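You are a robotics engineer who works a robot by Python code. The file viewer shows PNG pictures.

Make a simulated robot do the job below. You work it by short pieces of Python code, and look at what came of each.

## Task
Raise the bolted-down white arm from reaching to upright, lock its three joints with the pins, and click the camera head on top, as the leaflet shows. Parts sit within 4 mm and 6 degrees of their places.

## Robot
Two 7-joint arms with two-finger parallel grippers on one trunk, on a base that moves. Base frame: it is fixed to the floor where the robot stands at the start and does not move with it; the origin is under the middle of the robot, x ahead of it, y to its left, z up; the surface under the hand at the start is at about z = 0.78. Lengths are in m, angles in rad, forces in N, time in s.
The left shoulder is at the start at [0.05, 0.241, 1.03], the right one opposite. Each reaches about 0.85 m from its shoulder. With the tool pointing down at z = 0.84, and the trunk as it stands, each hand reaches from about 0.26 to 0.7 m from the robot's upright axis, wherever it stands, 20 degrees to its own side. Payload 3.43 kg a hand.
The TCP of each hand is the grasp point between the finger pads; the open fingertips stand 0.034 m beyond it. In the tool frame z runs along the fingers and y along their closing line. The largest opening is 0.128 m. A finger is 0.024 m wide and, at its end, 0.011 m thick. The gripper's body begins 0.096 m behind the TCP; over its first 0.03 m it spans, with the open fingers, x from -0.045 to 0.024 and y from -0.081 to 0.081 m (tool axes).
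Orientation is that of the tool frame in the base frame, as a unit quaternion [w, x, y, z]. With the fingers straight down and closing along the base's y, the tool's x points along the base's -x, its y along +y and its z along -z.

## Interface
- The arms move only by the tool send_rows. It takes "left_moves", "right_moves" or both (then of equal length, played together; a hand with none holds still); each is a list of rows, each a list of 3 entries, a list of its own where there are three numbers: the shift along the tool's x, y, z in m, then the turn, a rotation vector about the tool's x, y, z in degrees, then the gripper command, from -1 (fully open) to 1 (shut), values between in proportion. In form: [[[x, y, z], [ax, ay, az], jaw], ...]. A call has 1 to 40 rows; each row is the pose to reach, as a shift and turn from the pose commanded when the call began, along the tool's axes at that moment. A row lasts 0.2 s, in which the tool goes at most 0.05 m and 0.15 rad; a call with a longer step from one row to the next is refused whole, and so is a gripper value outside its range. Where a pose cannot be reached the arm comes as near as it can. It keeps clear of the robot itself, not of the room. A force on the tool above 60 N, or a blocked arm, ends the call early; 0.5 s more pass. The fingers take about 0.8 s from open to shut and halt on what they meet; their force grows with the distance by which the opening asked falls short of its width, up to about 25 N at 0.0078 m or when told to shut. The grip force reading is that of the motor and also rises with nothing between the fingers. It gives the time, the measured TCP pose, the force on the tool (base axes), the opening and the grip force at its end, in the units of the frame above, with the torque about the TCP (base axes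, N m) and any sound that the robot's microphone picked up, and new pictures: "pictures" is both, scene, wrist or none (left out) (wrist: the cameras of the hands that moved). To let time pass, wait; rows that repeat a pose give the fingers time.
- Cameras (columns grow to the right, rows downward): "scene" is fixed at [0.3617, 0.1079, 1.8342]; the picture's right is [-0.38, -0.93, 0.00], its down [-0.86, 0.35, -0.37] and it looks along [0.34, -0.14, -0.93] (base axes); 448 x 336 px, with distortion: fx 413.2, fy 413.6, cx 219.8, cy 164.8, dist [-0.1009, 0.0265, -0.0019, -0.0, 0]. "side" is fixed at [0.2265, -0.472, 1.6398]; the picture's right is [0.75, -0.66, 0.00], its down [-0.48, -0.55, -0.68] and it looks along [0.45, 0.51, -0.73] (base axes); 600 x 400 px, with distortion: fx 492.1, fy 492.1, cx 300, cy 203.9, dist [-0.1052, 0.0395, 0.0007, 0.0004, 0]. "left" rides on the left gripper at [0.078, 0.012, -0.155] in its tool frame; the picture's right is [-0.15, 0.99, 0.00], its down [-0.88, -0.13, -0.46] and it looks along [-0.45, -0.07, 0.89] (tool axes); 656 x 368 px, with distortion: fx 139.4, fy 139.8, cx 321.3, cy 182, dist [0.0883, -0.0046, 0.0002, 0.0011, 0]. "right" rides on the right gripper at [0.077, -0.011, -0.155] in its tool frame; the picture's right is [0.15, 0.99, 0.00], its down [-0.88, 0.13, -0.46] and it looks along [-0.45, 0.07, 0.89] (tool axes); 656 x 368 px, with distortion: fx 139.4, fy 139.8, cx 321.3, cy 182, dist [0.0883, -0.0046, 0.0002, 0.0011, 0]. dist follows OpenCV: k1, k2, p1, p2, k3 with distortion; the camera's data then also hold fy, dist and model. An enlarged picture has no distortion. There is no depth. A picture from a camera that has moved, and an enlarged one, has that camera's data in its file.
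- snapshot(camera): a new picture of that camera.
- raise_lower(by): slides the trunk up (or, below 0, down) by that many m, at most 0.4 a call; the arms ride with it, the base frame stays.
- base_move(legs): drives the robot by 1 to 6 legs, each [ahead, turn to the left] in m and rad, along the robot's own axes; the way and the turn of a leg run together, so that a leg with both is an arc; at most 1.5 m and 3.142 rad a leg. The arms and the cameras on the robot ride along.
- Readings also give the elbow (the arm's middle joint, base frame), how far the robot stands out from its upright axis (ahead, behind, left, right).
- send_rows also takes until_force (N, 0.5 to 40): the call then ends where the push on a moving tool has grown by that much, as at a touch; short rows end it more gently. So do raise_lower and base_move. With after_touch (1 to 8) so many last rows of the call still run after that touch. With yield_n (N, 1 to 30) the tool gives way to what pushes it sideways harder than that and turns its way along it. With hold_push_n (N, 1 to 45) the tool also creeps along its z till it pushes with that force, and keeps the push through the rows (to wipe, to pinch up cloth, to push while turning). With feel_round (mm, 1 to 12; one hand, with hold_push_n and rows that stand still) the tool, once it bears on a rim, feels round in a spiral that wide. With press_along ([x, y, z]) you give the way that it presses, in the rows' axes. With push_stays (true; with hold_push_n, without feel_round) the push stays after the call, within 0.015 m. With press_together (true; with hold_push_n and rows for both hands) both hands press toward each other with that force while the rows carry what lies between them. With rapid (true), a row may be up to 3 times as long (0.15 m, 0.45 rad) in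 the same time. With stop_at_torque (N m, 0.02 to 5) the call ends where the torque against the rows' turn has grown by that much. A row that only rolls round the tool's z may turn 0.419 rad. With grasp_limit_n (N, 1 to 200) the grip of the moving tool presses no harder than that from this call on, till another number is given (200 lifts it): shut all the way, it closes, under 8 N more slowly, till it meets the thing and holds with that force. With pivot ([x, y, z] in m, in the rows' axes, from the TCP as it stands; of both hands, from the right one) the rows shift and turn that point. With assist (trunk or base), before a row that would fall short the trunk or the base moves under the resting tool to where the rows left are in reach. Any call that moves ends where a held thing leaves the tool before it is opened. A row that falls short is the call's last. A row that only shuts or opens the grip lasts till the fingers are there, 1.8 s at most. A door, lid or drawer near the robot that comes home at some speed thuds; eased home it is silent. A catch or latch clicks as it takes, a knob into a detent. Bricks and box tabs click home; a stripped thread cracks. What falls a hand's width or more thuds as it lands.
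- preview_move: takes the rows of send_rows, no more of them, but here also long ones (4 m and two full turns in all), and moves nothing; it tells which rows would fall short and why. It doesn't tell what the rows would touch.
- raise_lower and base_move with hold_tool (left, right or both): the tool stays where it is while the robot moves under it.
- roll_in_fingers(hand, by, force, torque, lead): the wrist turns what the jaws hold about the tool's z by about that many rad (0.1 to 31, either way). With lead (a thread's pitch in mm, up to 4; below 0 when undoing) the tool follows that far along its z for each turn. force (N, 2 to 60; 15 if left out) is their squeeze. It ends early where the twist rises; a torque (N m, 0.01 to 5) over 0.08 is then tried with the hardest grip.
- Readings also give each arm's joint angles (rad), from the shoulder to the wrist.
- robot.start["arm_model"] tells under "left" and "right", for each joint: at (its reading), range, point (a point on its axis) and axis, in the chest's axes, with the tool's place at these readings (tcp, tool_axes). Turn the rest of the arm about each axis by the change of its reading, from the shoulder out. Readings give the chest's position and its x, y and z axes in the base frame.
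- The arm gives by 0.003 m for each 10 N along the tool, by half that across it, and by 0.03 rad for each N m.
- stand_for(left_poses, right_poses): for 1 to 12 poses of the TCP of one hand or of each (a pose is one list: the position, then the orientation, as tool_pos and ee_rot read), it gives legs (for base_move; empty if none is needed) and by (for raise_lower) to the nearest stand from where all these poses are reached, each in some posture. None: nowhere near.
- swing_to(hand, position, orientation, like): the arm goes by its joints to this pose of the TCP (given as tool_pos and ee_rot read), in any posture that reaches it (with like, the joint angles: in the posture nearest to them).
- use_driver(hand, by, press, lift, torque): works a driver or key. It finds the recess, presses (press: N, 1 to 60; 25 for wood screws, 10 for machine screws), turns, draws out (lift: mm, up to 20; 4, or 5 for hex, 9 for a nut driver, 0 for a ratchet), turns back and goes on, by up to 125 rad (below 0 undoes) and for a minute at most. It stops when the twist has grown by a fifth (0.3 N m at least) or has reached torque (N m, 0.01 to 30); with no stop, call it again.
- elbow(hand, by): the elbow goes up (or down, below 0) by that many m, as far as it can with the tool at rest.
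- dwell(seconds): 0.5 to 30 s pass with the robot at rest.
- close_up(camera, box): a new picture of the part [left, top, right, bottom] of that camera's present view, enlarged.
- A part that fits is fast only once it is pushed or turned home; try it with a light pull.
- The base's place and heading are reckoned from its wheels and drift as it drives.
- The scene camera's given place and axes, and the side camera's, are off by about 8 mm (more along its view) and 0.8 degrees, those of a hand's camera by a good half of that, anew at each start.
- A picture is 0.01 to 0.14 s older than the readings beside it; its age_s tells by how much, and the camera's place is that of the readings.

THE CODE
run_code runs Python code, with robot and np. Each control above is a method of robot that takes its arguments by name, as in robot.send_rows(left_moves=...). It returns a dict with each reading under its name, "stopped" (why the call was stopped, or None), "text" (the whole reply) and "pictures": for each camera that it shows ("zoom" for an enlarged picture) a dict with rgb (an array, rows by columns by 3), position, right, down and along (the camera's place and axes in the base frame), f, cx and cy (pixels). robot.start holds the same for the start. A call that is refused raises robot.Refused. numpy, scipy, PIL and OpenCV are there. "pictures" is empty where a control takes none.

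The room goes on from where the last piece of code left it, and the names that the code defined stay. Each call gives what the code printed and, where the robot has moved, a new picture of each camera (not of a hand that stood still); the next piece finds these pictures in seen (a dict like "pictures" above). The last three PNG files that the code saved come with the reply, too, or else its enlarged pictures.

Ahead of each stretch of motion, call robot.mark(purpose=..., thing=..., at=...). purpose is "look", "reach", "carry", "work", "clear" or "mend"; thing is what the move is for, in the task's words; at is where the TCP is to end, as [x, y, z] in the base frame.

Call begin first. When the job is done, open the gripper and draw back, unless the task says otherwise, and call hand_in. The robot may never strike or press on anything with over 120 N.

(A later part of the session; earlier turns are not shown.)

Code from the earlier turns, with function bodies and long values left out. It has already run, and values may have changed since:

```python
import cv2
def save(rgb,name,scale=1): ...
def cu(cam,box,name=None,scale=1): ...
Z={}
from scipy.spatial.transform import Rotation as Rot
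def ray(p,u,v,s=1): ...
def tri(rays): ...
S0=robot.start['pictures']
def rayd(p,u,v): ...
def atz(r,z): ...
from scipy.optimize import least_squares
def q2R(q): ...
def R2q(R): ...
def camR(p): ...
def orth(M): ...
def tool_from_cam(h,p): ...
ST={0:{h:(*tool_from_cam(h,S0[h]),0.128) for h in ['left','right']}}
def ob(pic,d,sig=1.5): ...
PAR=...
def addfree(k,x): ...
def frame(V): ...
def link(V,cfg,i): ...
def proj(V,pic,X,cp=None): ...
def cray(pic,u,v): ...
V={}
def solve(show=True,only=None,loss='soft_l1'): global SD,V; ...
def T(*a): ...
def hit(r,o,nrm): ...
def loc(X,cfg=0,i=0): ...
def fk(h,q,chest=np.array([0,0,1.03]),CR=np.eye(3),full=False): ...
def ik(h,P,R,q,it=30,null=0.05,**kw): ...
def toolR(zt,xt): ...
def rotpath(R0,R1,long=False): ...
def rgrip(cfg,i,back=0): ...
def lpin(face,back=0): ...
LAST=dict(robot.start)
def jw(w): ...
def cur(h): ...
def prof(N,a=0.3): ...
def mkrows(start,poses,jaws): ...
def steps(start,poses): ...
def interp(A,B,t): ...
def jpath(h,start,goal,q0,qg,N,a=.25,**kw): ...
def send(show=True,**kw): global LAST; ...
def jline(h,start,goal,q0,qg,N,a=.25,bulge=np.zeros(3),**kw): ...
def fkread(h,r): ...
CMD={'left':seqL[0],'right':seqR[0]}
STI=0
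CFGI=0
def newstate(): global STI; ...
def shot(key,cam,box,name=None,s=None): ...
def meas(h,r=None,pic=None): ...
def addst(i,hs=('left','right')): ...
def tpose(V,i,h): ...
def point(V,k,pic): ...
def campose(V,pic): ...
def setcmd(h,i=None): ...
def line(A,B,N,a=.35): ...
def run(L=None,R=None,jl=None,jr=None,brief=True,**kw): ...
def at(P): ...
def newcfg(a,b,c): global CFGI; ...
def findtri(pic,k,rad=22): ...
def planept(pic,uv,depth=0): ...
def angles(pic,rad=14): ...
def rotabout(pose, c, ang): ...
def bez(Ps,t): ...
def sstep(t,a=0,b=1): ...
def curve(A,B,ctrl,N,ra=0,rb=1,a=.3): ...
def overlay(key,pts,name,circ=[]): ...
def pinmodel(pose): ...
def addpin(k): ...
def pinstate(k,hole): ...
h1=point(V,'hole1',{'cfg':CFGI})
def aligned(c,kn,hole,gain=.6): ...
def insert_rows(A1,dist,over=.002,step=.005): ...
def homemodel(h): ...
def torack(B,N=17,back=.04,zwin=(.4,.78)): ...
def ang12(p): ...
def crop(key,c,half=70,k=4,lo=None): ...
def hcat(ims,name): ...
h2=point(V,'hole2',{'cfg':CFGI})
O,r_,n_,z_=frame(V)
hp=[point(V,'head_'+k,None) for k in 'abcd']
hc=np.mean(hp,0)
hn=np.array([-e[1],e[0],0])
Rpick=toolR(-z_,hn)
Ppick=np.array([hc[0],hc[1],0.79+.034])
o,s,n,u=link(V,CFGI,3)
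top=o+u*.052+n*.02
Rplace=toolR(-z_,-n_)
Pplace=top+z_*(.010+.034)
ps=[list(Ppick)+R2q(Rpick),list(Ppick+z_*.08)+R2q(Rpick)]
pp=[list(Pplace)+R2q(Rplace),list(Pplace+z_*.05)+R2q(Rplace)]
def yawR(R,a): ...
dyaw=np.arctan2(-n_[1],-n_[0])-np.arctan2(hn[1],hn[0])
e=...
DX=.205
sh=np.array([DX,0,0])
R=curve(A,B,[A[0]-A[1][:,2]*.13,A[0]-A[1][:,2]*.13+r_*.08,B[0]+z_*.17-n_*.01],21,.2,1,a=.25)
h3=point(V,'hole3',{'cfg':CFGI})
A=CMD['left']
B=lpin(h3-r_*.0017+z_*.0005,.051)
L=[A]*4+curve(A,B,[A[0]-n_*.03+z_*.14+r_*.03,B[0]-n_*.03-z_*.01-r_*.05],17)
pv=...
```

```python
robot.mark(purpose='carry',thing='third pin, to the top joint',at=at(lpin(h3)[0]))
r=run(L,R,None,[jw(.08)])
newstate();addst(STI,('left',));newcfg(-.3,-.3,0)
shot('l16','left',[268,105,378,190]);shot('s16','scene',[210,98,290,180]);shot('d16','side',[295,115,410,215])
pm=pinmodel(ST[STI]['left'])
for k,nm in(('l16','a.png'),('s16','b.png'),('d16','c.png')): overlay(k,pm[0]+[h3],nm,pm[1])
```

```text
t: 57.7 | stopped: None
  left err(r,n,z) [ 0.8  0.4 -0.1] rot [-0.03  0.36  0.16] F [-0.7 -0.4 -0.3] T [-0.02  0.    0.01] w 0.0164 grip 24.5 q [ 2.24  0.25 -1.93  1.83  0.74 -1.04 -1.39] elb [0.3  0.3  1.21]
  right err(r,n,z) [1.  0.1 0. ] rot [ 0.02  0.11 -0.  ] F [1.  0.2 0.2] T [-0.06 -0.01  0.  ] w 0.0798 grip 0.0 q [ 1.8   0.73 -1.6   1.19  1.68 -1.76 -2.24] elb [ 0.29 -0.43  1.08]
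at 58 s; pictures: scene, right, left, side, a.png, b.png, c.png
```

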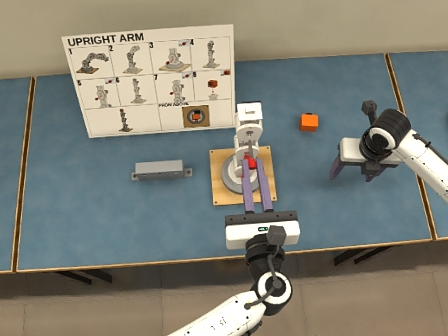

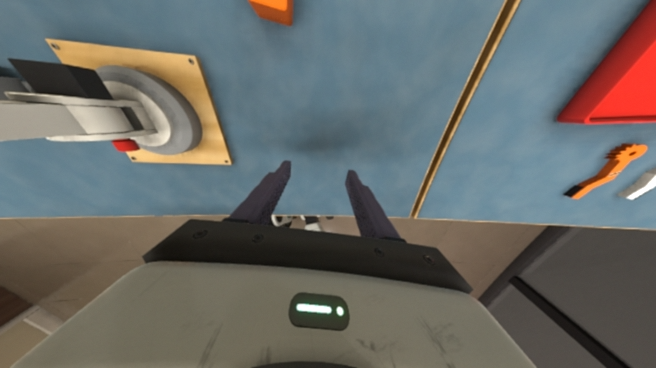

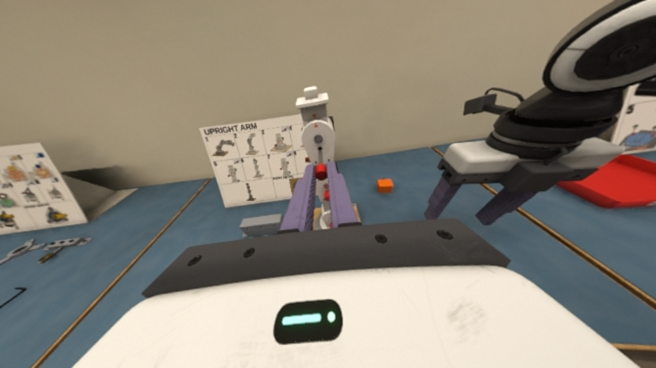

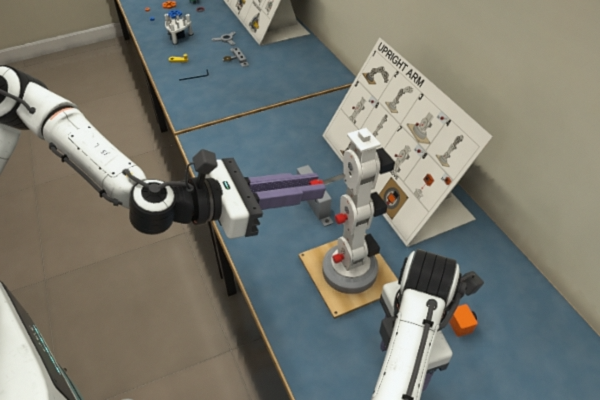

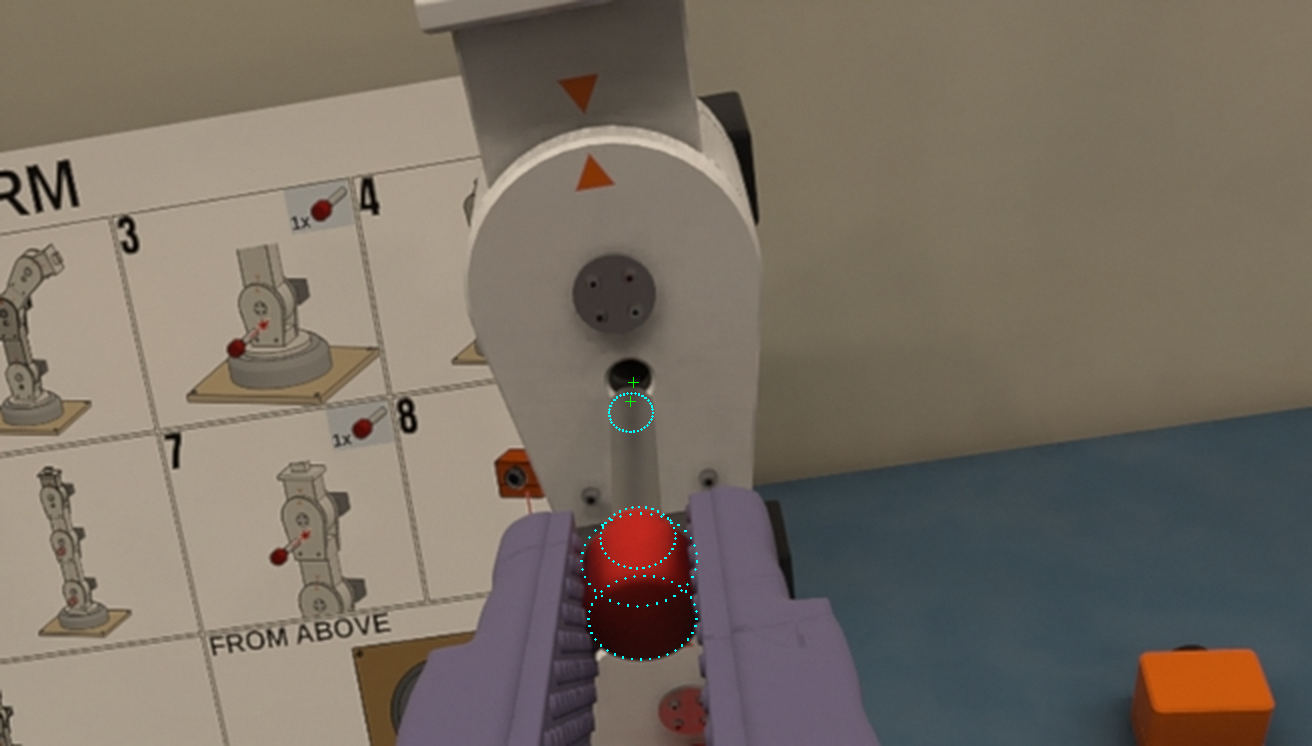

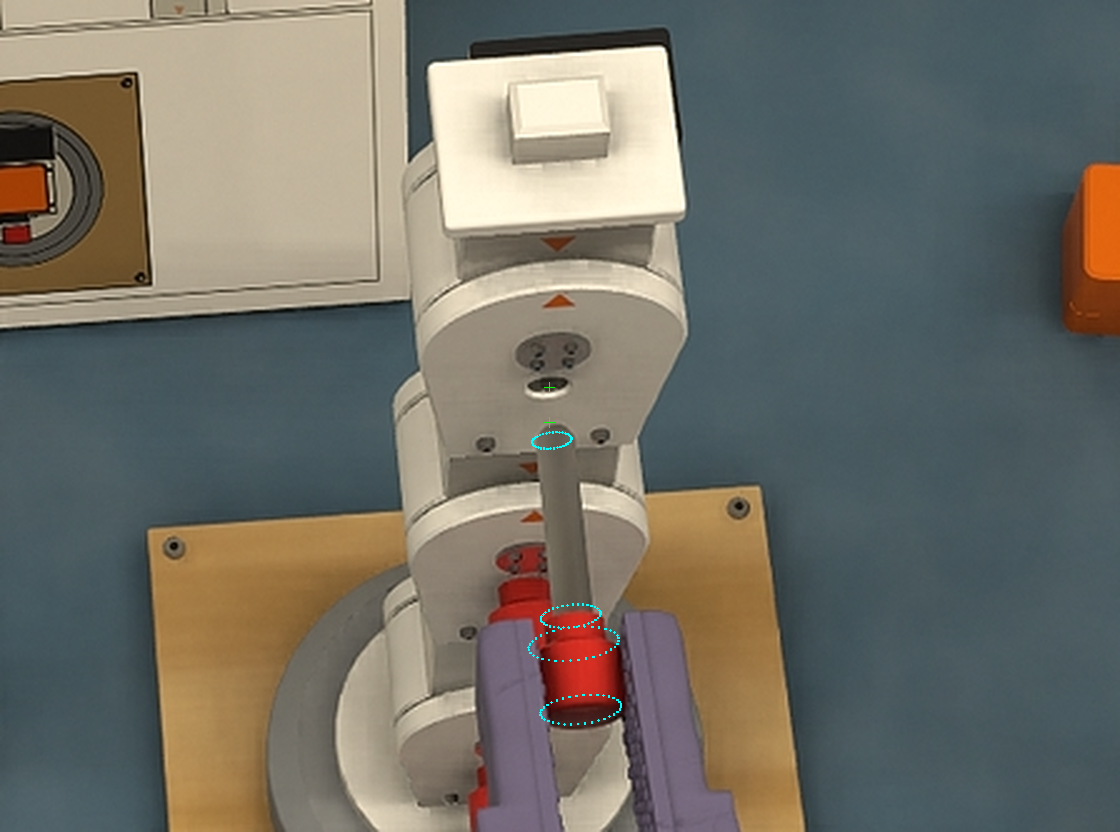

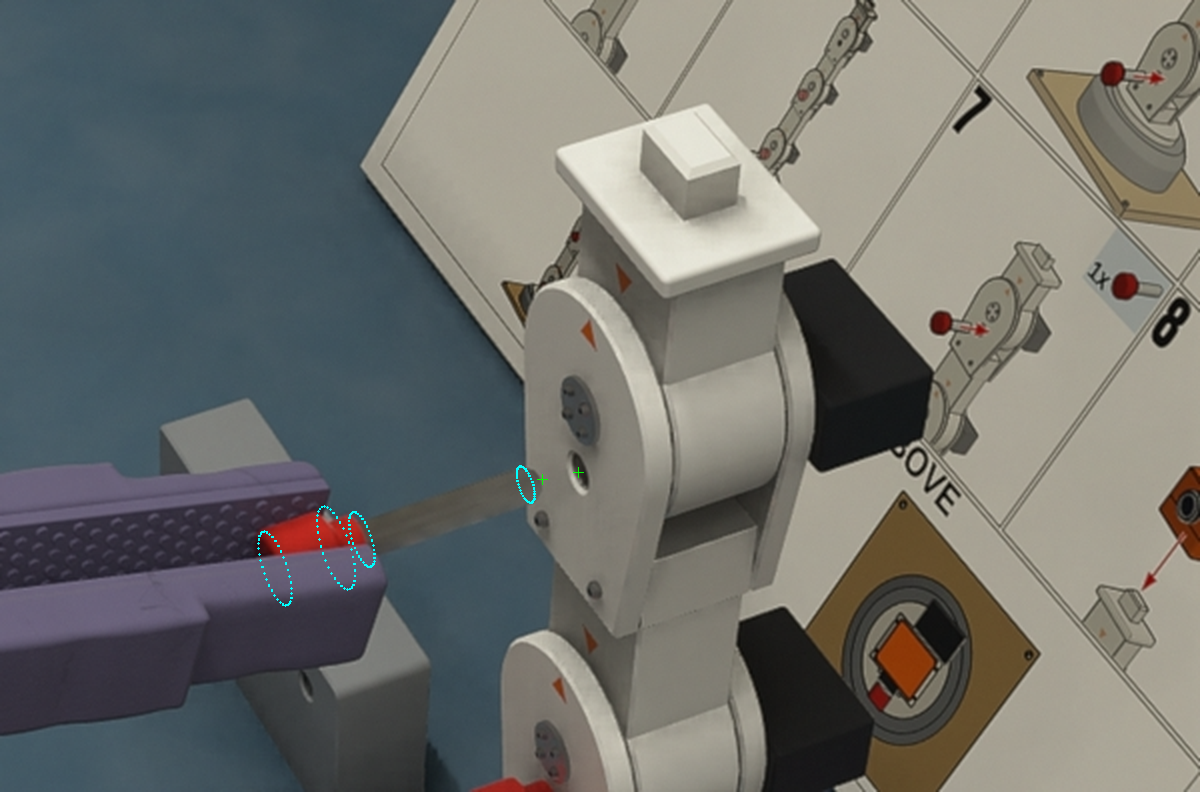

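```python
hcat([crop(k,(proj(V,Z[k],pm[0][0])*2+proj(V,Z[k],h3))/3,55) for k in('l16','s16','d16')],'a.png')
for k in('l16','s16','d16'): print(k,proj(V,Z[k],pm[1][3][0]),proj(V,Z[k],h3))
```

```text
l16 origin 576 340 k 4
s16 origin 494 355 k 4
d16 origin 499 421 k 4
l16 [630.9492 412.8293] [633.3069 382.1608]
s16 [551.8281 440.5383] [549.2017 387.4602]
d16 [525.7111 484.7086] [578.033  472.2334]
at 58 s; pictures: a.png
```

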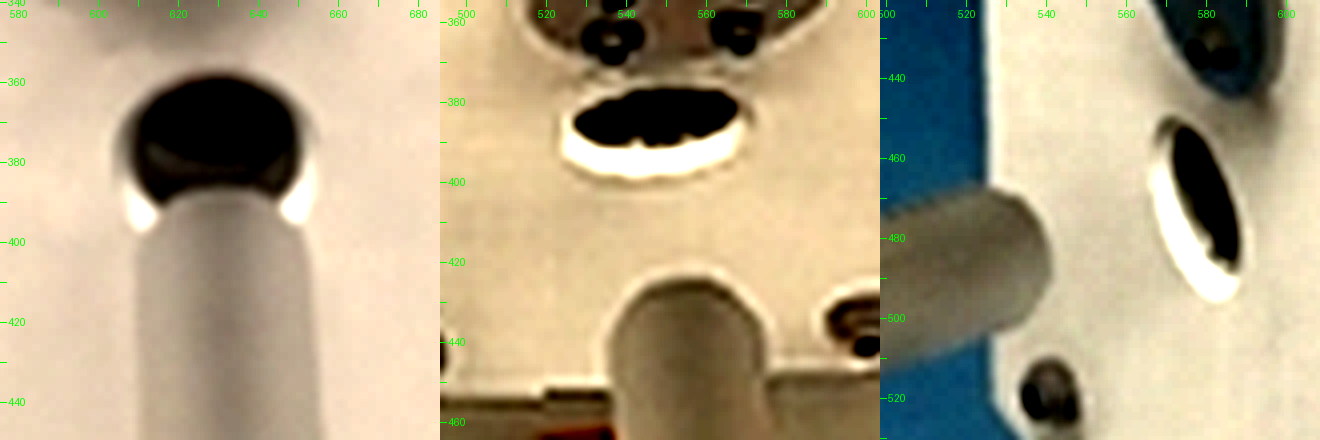

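```python
addpin('pt3')
ob('l16',{('pt3','left'):(631.3,408.5),'hole3':(629.5,380),'hub3':(614.5,294),'cs3l':(591,496),'cs3r':(709,478),'tri3':findtri('l16','tri3'),'tri3b':findtri('l16','tri3b')})
ob('s16',{('pt3','left'):(555,443.5),'hole3':(547.3,387),'hub3':(554,353),'cs3l':(486,445),'cs3r':(601,436),'scr_bl':(174,548),'scr_br':(738,508),('tip','left',1,-1):(531,619),('tip','left',1,1):(626,613),'tri3':findtri('s16','tri3'),'tri3b':findtri('s16','tri3b')})
ob('d16',{('pt3','left'):(524,485.8),'hole3':(577.8,472.5),'hub3':(581,411),('tip','left',1,-1):(328,487),'tri2':findtri('d16','tri2'),'tri2b':findtri('d16','tri2b'),'tri3':findtri('d16','tri3'),'tri3b':findtri('d16','tri3b')})
solve(only=('o','psi','th1_6','th2_6','th3_6','L',f'Z{STI}left','pt3'))
O,r_,n_,z_=frame(V)
h3=point(V,'hole3',{'cfg':CFGI});c,kn=pinstate('pt3',h3)
```

```text
rms 0.3985829172149669
ox 671.0±0.3; oy -77.5±0.2; oz 867.1±0.3; psi -16.66±0.07°; L1 120.4±0.2; L2 105.2±0.1; Z16leftp0 -0.6±0.3; Z16left_r0 -0.00±0.06°; Z16leftp1 -0.2±0.3; Z16left_r1 -0.01±0.06°; Z16leftp2 -0.2±0.3; Z16left_r2 0.00±0.06°; th1_6 -0.34±0.13°; th2_6 -0.39±0.25°; th3_6 0.00±0.40°; pt3_0 14.0±0.3; pt3_1 0.1±0.2; pt3_2 76.5±0.4
tip centre - hole [ -0.0448 -12.952    1.1957] knob [ -0.3265 -64.3471   0.1609] tool-CMD [ 1.1413 -0.2738 -0.5379] [-0.1093  0.3768  0.1431]
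at 58 s; pictures: none, as the robot has not moved
```

```python
A1,dist=aligned(c-z_*.0002,kn,h3)
L=insert_rows(A1,dist,over=.006);Lhome=(L[-1][0]-n_*.004,L[-1][1])
robot.mark(purpose='work',thing='third pin: push it home in the top joint',at=at(Lhome[0]))
r=run(L,None,until_force=20)
newstate()
shot('s17','scene',[210,98,290,180]);shot('d17','side',[290,120,420,270])
overlay('s17',[],'a.png',homemodel(h3));overlay('d17',[],'b.png',homemodel(h2)+homemodel(h1)+homemodel(h3))
shot('s17h','scene',[275,98,350,154],'c.png');
```

```text
t: 60.4 | stopped: None
  left err(r,n,z) [ 2.1 -4.9 -0.5] rot [0.17 0.02 0.11] F [ -0.7 -11.4  -1. ] T [-0.1  -0.01  0.05] w 0.0164 grip 25.0 q [ 2.17  0.16 -1.94  1.59  0.78 -0.93 -1.49] elb [0.31 0.27 1.2 ]
at 60 s; pictures: scene, left, side, a.png, b.png, c.png
```

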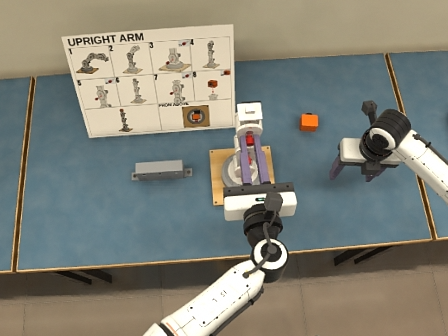

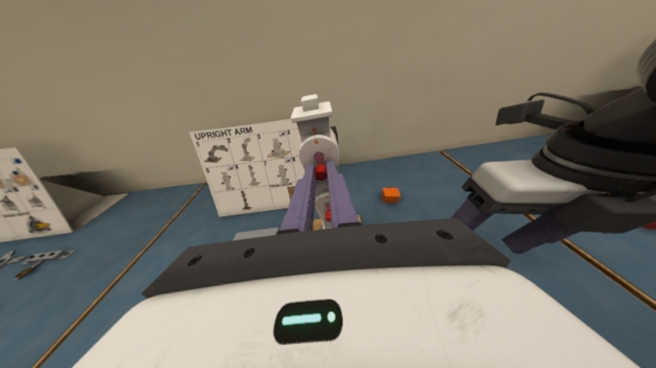

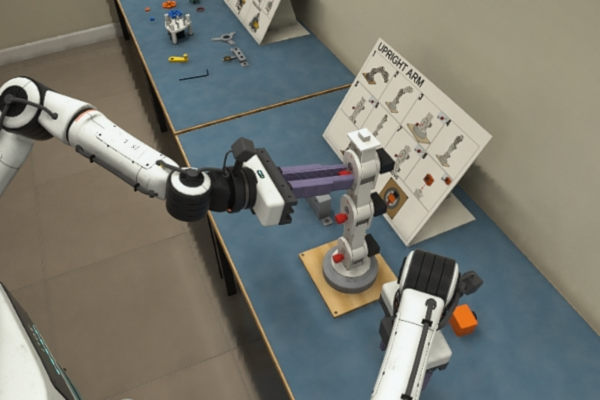

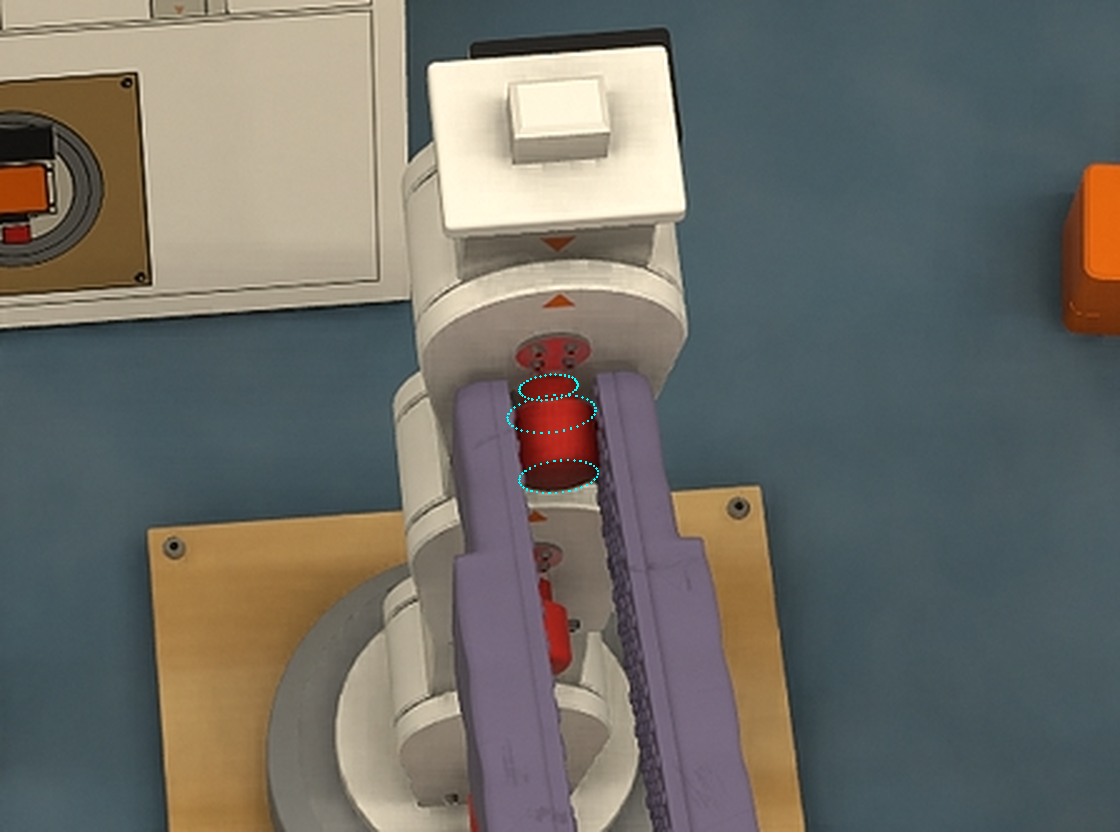

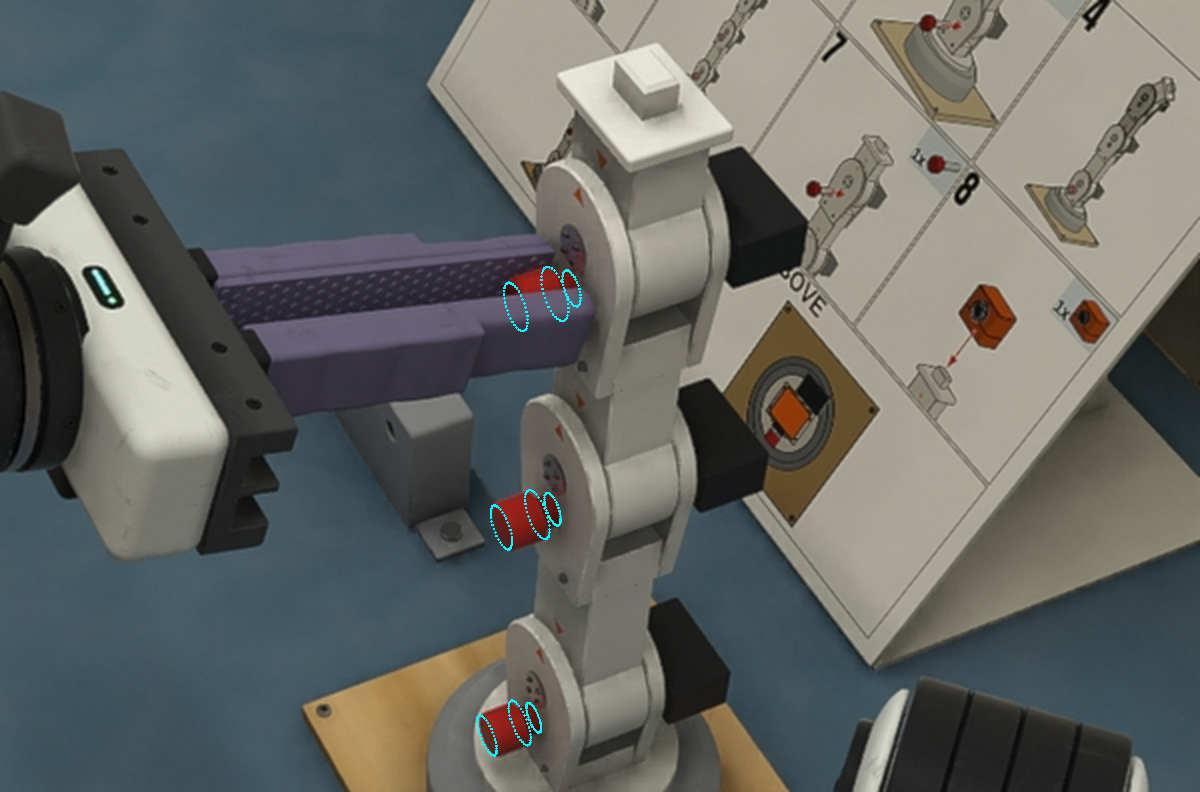

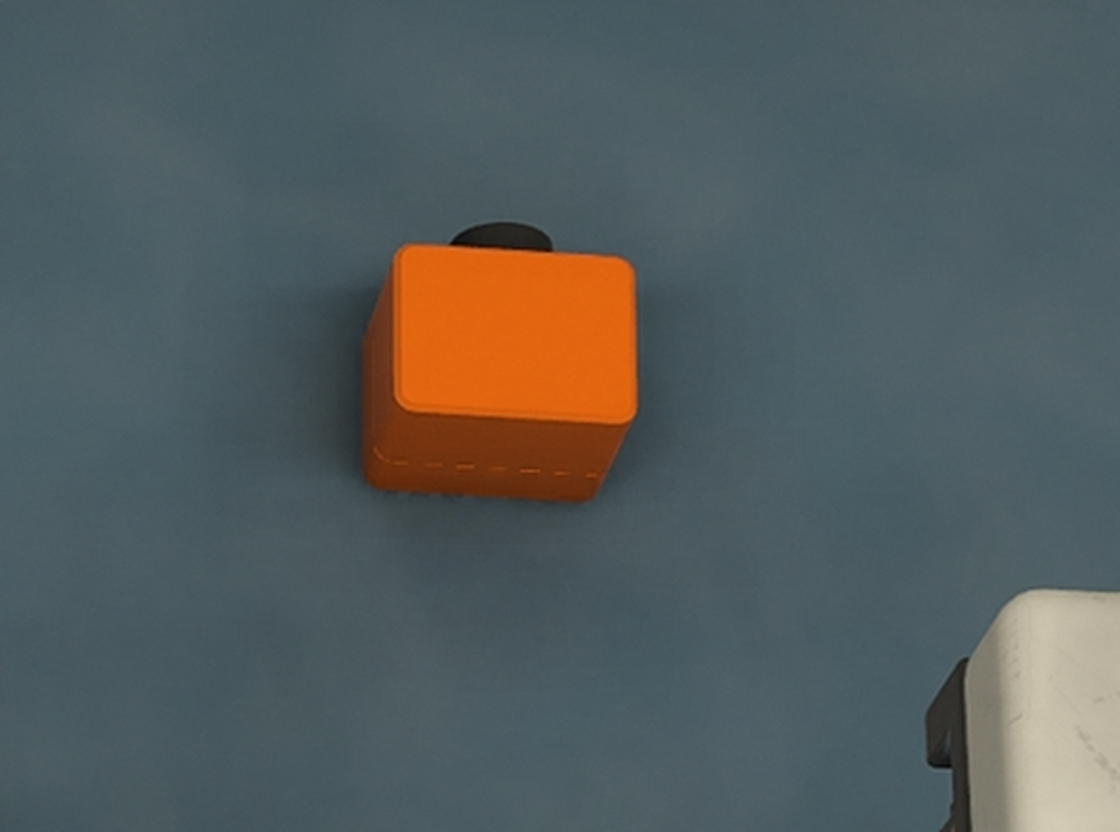

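```python
park=(np.array([0.48,0.17,0.93]),yawR(Lhome[1],np.radians(-25)))
L=curve(Lhome,park,[Lhome[0]-n_*.10,Lhome[0]-n_*.10-r_*.04],15,.2,1)
pv=robot.preview_move(left_moves=mkrows(CMD['left'],[Lhome]+L,jw(.04)))['text'];print(pv,steps(Lhome,L))
for l in L[:6]: print(loc(l[0]+l[1][:,2]*.034).round(0))
if pv.startswith('every'):
    robot.mark(purpose='clear',thing='third pin',at=at(park[0]))
    r=run([Lhome,Lhome]+L,None,[1]+[jw(.04)]*16)
```

```text
every row is in reach (np.float64(0.04174506885508255), np.float64(0.06939034630106244))
[ -3.  -8. 206.]
[ -4. -20. 206.]
[ -5. -37. 205.]
[ -9. -54. 204.]
[-14. -71. 202.]
[-21. -86. 198.]
t: 64.4 | stopped: None
  left err(r,n,z) [ 1.6  0.3 -0.5] rot [ 0.12 -0.03  0.08] F [-0.6 -0.6  0.6] T [0.01 0.02 0.01] w 0.0406 grip 0.1 q [ 2.06  1.4  -2.25  2.35  0.3  -0.22 -1.9 ] elb [0.12 0.54 1.05]
at 64 s; pictures: scene, left, side
```

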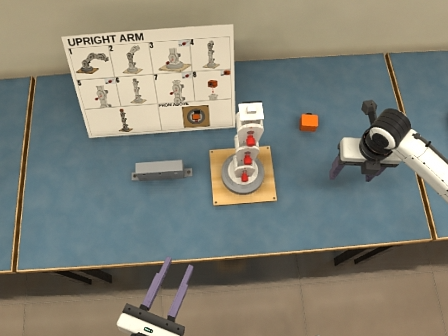

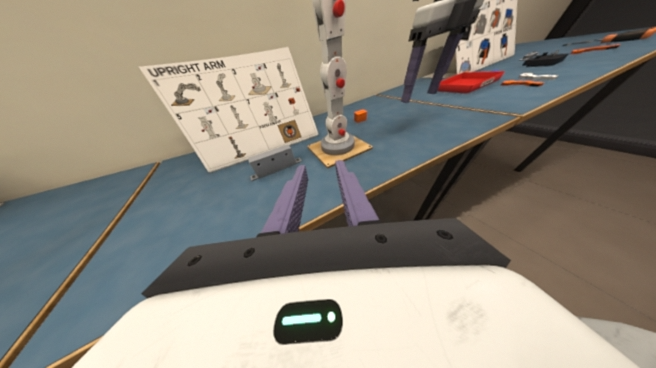

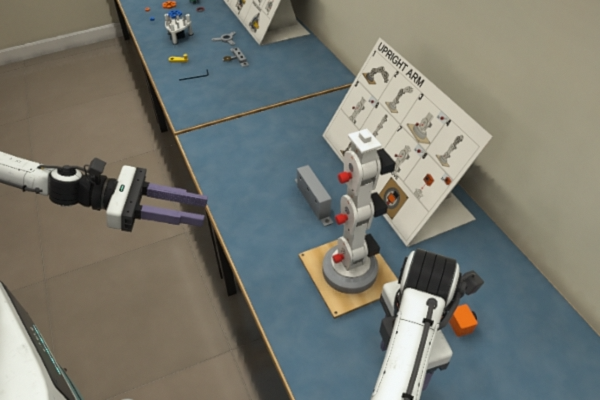

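```python
robot.mark(purpose='reach',thing='camera head',at=at(Ppick))
r=robot.base_move(legs=[[DX,0]]);LAST.update(r);print(r['text'])
newstate()
for h in('left','right'):
    for j in range(3): PAR[f'Z{STI}{h}p{j}']=(0,.005 if j<2 else .0007);PAR[f'Z{STI}{h}_r{j}']=(0,.005)
shot('r18','right',[255,100,385,200],'a.png');shot('r18b','right',[0,120,200,330],'b.png');shot('s18','scene',[280,70,370,145],'c.png');
```

```text
t: 66.2
left_tool_pos: [0.6833, 0.1681, 0.9299]
left_ee_rot: [0.212, 0.745, -0.282, 0.566]
left_force: [0.5, 0.8, 0.7]
left_torque: [-0.02, -0.03, -0.02]
left_width: 0.0406
left_finger_force: 0.1
left_joint angles: [2.068, 1.393, -2.251, 2.351, 0.302, -0.222, -1.899]
left_elbow: [0.3223, 0.5465, 1.0534]
right_tool_pos: [0.7631, -0.3184, 0.9082]
right_ee_rot: [0.001, 0.977, -0.212, 0.0]
right_force: [-0.3, 0.1, 0.2]
right_torque: [0.03, -0.02, -0.02]
right_width: 0.0798
right_finger_force: 0.0
right_joint angles: [1.824, 0.73, -1.628, 1.194, 1.702, -1.744, -2.244]
right_elbow: [0.492, -0.4338, 1.0908]
trunk travel left (down, up): [-0.201, 0.2]
robot x, y, heading: [0.2018, 0.0021, -0.0]
stands out: [0.656, 0.28, 0.61, 0.494]
chest position: [0.2047, 0.001, 1.0302]
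chest axes: [[1.0, -0.0009, -0.0001], [0.0009, 1.0, 0.0], [0.0001, 0.0, 1.0]]
at 66 s; pictures: scene, right, left, side, a.png, b.png, c.png
```

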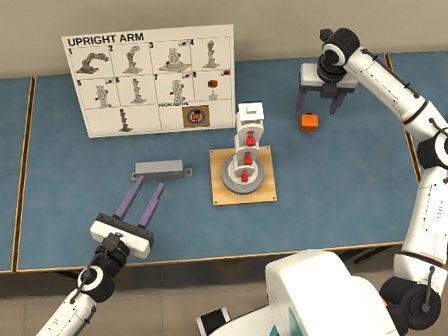

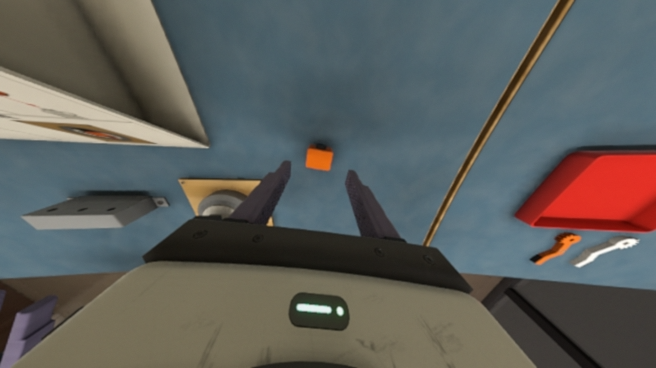

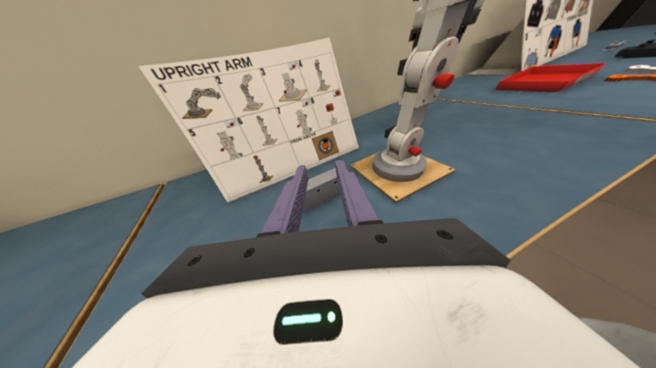

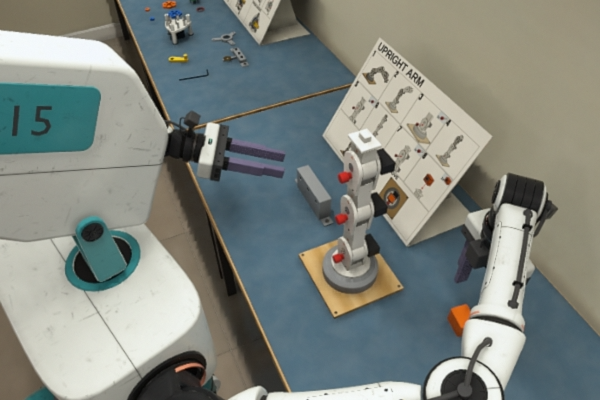

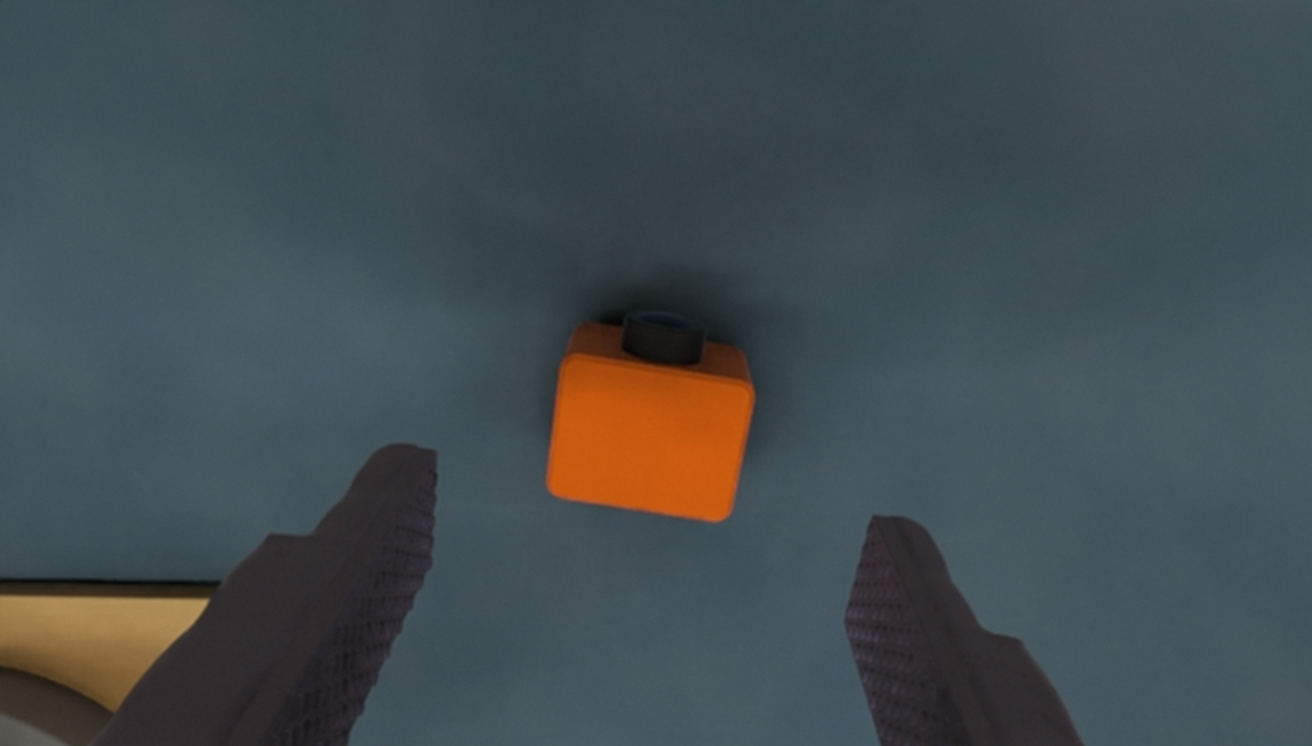

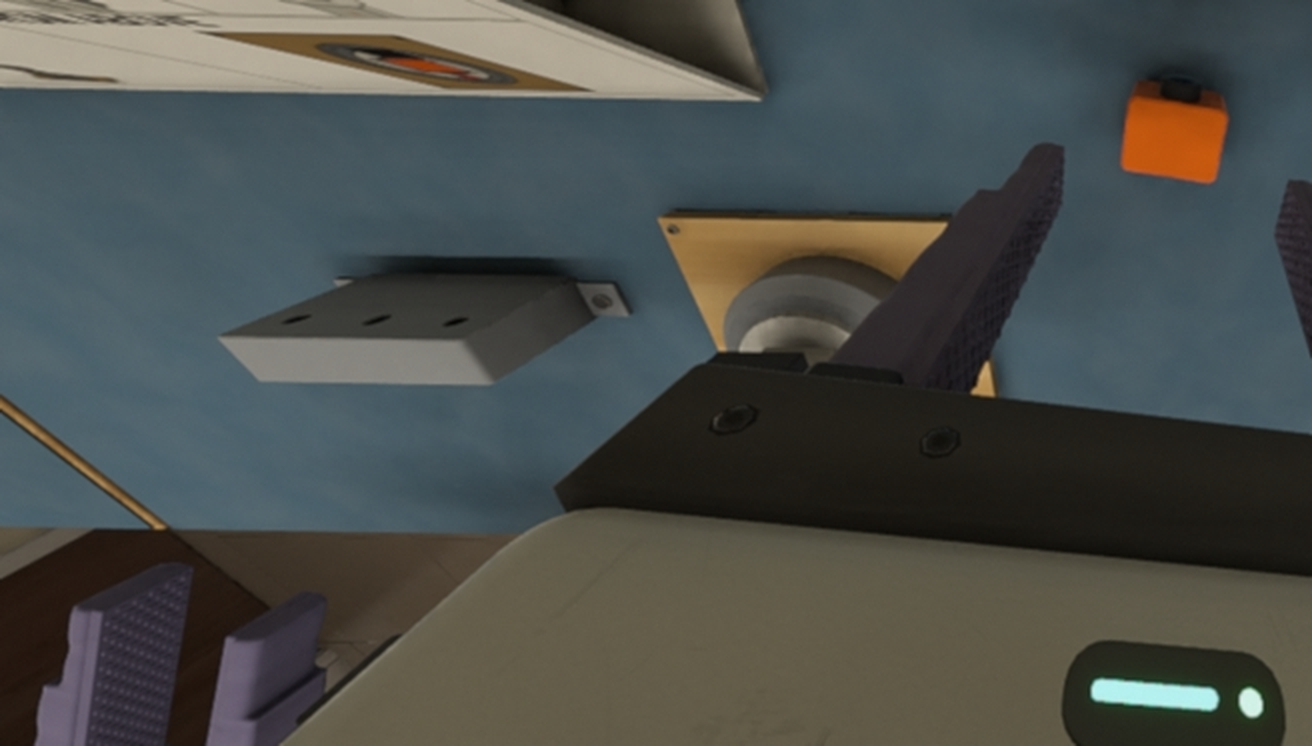

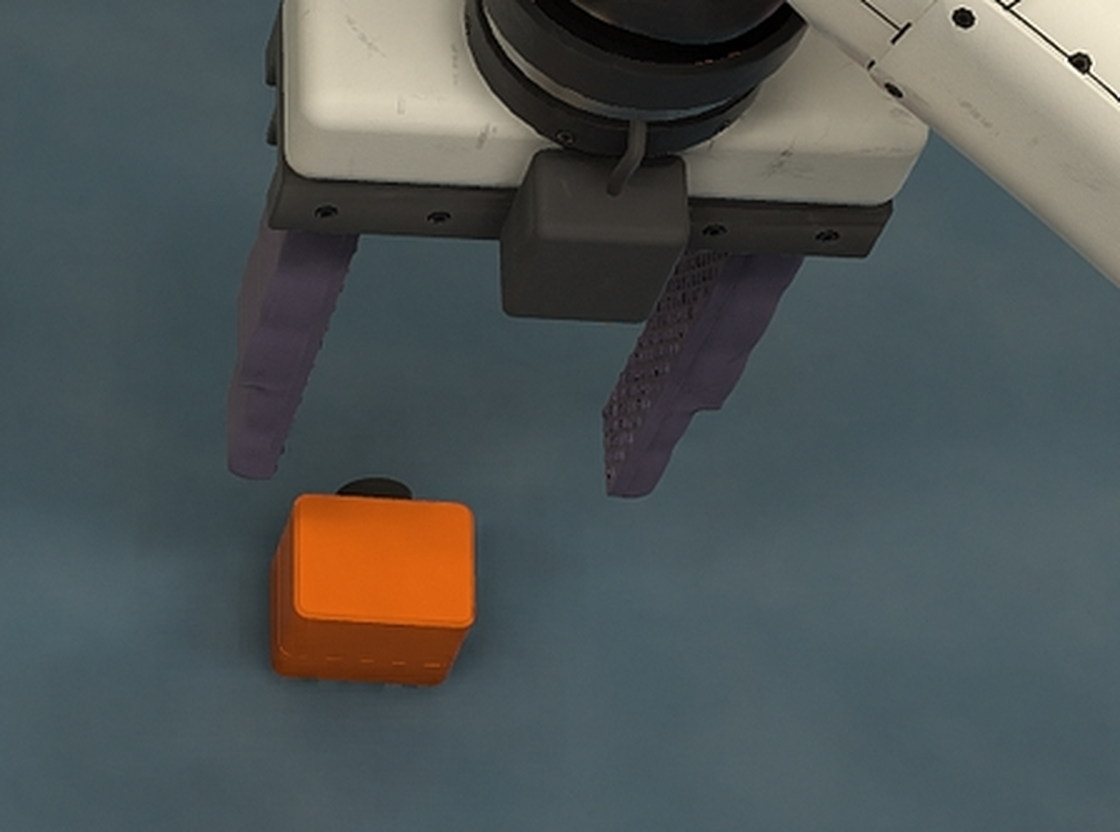

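```python
ob('r18b',{'scr_bl':(673,229),'rack_bolt':(601,302)},1.5)
ob('s18',{('tip','right',-1,-1):(275,477),('tip','right',-1,1):(607,494),('tip','right',1,1):(602,412)},2)
ob('r18',{('tip','right',1,-1):(437,450),('tip','right',1,1):(873,515),('tip','right',-1,1):(845,622)},3)
ob('r18',{'head_a':(563,353),'head_b':(757,382),'head_c':(730,523),'head_d':(545,495)},4)
solve(only=(f'Z{STI}right','head'))
def omask(pic):
    im=np.asarray(pic['rgb']).astype(np.float32);k=4;big=cv2.resize(im,None,fx=k,fy=k,interpolation=cv2.INTER_CUBIC)
    d=big[...,0]-big[...,1];mx=cv2.dilate(d,np.ones((17,17)));m=((d>.5*mx)&(d>22)&(big[...,1]>big[...,2]-8)).astype(np.uint8)
    n,lab,st,ce=cv2.connectedComponentsWithStats(m);i=1+np.argmax(st[1:,4]);cs,_=cv2.findContours((lab==i).astype(np.uint8),cv2.RETR_EXTERNAL,cv2.CHAIN_APPROX_NONE)
    return (cs[0][:,0,:]+.5)/k*pic['s']-.5
def boxpts(W,D,Hh,rc=.004,f=.001):
    out=[]
    for sx in(1,-1):
        for sy in(1,-1):
            for a in np.linspace(0,np.pi/2,6):
                for z,dr in((0,f),(f,0),(Hh-f,0),(Hh,f)): out.append([sx*(D/2-rc+(rc-dr)*np.cos(a)),sy*(W/2-rc+(rc-dr)*np.sin(a)),z])
    return np.array(out)
def projm(pic,X):
    o,R=campose(V,pic);x=(X-o)@R;s=pic['s'];return np.stack([(pic['cx']+pic['f']*x[:,0]/x[:,2]+.5)*s-.5,(pic['cy']+pic['f']*x[:,1]/x[:,2]+.5)*s-.5],1)
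DIRS=np.array([[np.cos(a),np.sin(a)] for a in np.linspace(0,2*np.pi,48,endpoint=False)])
keys=['s17h','d_arm','r18'];sup={k:(omask(Z[k])@DIRS.T).max(0) for k in keys}
def hres(x):
    X=boxpts(x[4],x[5],x[6],x[7])@yawR(np.eye(3),x[3]).T+x[:3]
    return np.concatenate([(projm(Z[k],X)@DIRS.T).max(0)-sup[k] for k in keys])
s=least_squares(hres,[hc[0],hc[1],.78,np.radians(-24.5),.046,.036,.034,.004],x_scale=[.001]*3+[.02]+[.001]*4,loss='soft_l1');HD=s.x;print(HD,np.degrees(HD[3]),np.sqrt((s.fun.reshape(3,-1)**2).mean(1)))
print(tpose(V,STI,'right'))
```

```text
rms 0.40289994291411185
head_a_0 790.1±0.8; head_a_1 -304.0±0.7; head_a_2 814.2±1.3; head_b_0 771.6±0.8; head_b_1 -345.3±0.7; head_b_2 814.6±1.0; head_c_0 739.4±0.8; head_c_1 -330.8±0.7; head_c_2 814.3±0.9; head_d_0 758.7±0.8; head_d_1 -289.1±0.7; head_d_2 814.1±0.9; Z18rightp0 1.3±0.6; Z18right_r0 0.14±0.16°; Z18rightp1 0.1±0.6; Z18right_r1 0.00±0.25°; Z18rightp2 -0.1±0.6; Z18right_r2 -0.11±0.13°
[ 0.7647 -0.3173  0.7792 -0.435   0.0459  0.0356  0.0362  0.004 ] -24.926214230305636 [0.3163 0.6362 0.6616]
(array([ 0.7646, -0.3186,  0.9086]), array([[ 0.9104, -0.4136,  0.0028],
       [-0.4136, -0.9105, -0.0005],
       [ 0.0027, -0.0007, -1.    ]]), 0.0798)
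at 66 s; pictures: none, as the robot has not moved
```

```python
setcmd('right');CMD['left']=(CMD['left'][0]+np.array([.2,0,0]),CMD['left'][1])
hn=np.array([np.cos(HD[3]),np.sin(HD[3]),0]);Rpick=toolR(-z_,hn);Ppick=np.array([HD[0],HD[1],.7795+.012+.034])
R=line(CMD['right'],(Ppick,Rpick),8)+[(Ppick,Rpick)]
robot.mark(purpose='reach',thing='camera head',at=at(Ppick))
r=run(None,R,None,[jw(.08)]*4+[jw(.075),jw(.07),jw(.066),jw(.062),1])
newstate();shot('r19','right',[265,130,375,200],'a.png');shot('s19','scene',[275,85,355,145],'b.png');
```

```text
t: 69.3 | stopped: None
  right err(r,n,z) [-0.6 -0.5 -1. ] rot [-0.09  0.14  0.03] F [ 0.2 -0.1 -0.6] T [ 0.03 -0.02  0.01] w 0.0452 grip 24.6 q [ 1.67  0.77 -1.64  1.26  1.64 -1.6  -2.21] elb [ 0.49 -0.44  1.05]
at 69 s; pictures: scene, right, side, a.png, b.png
```

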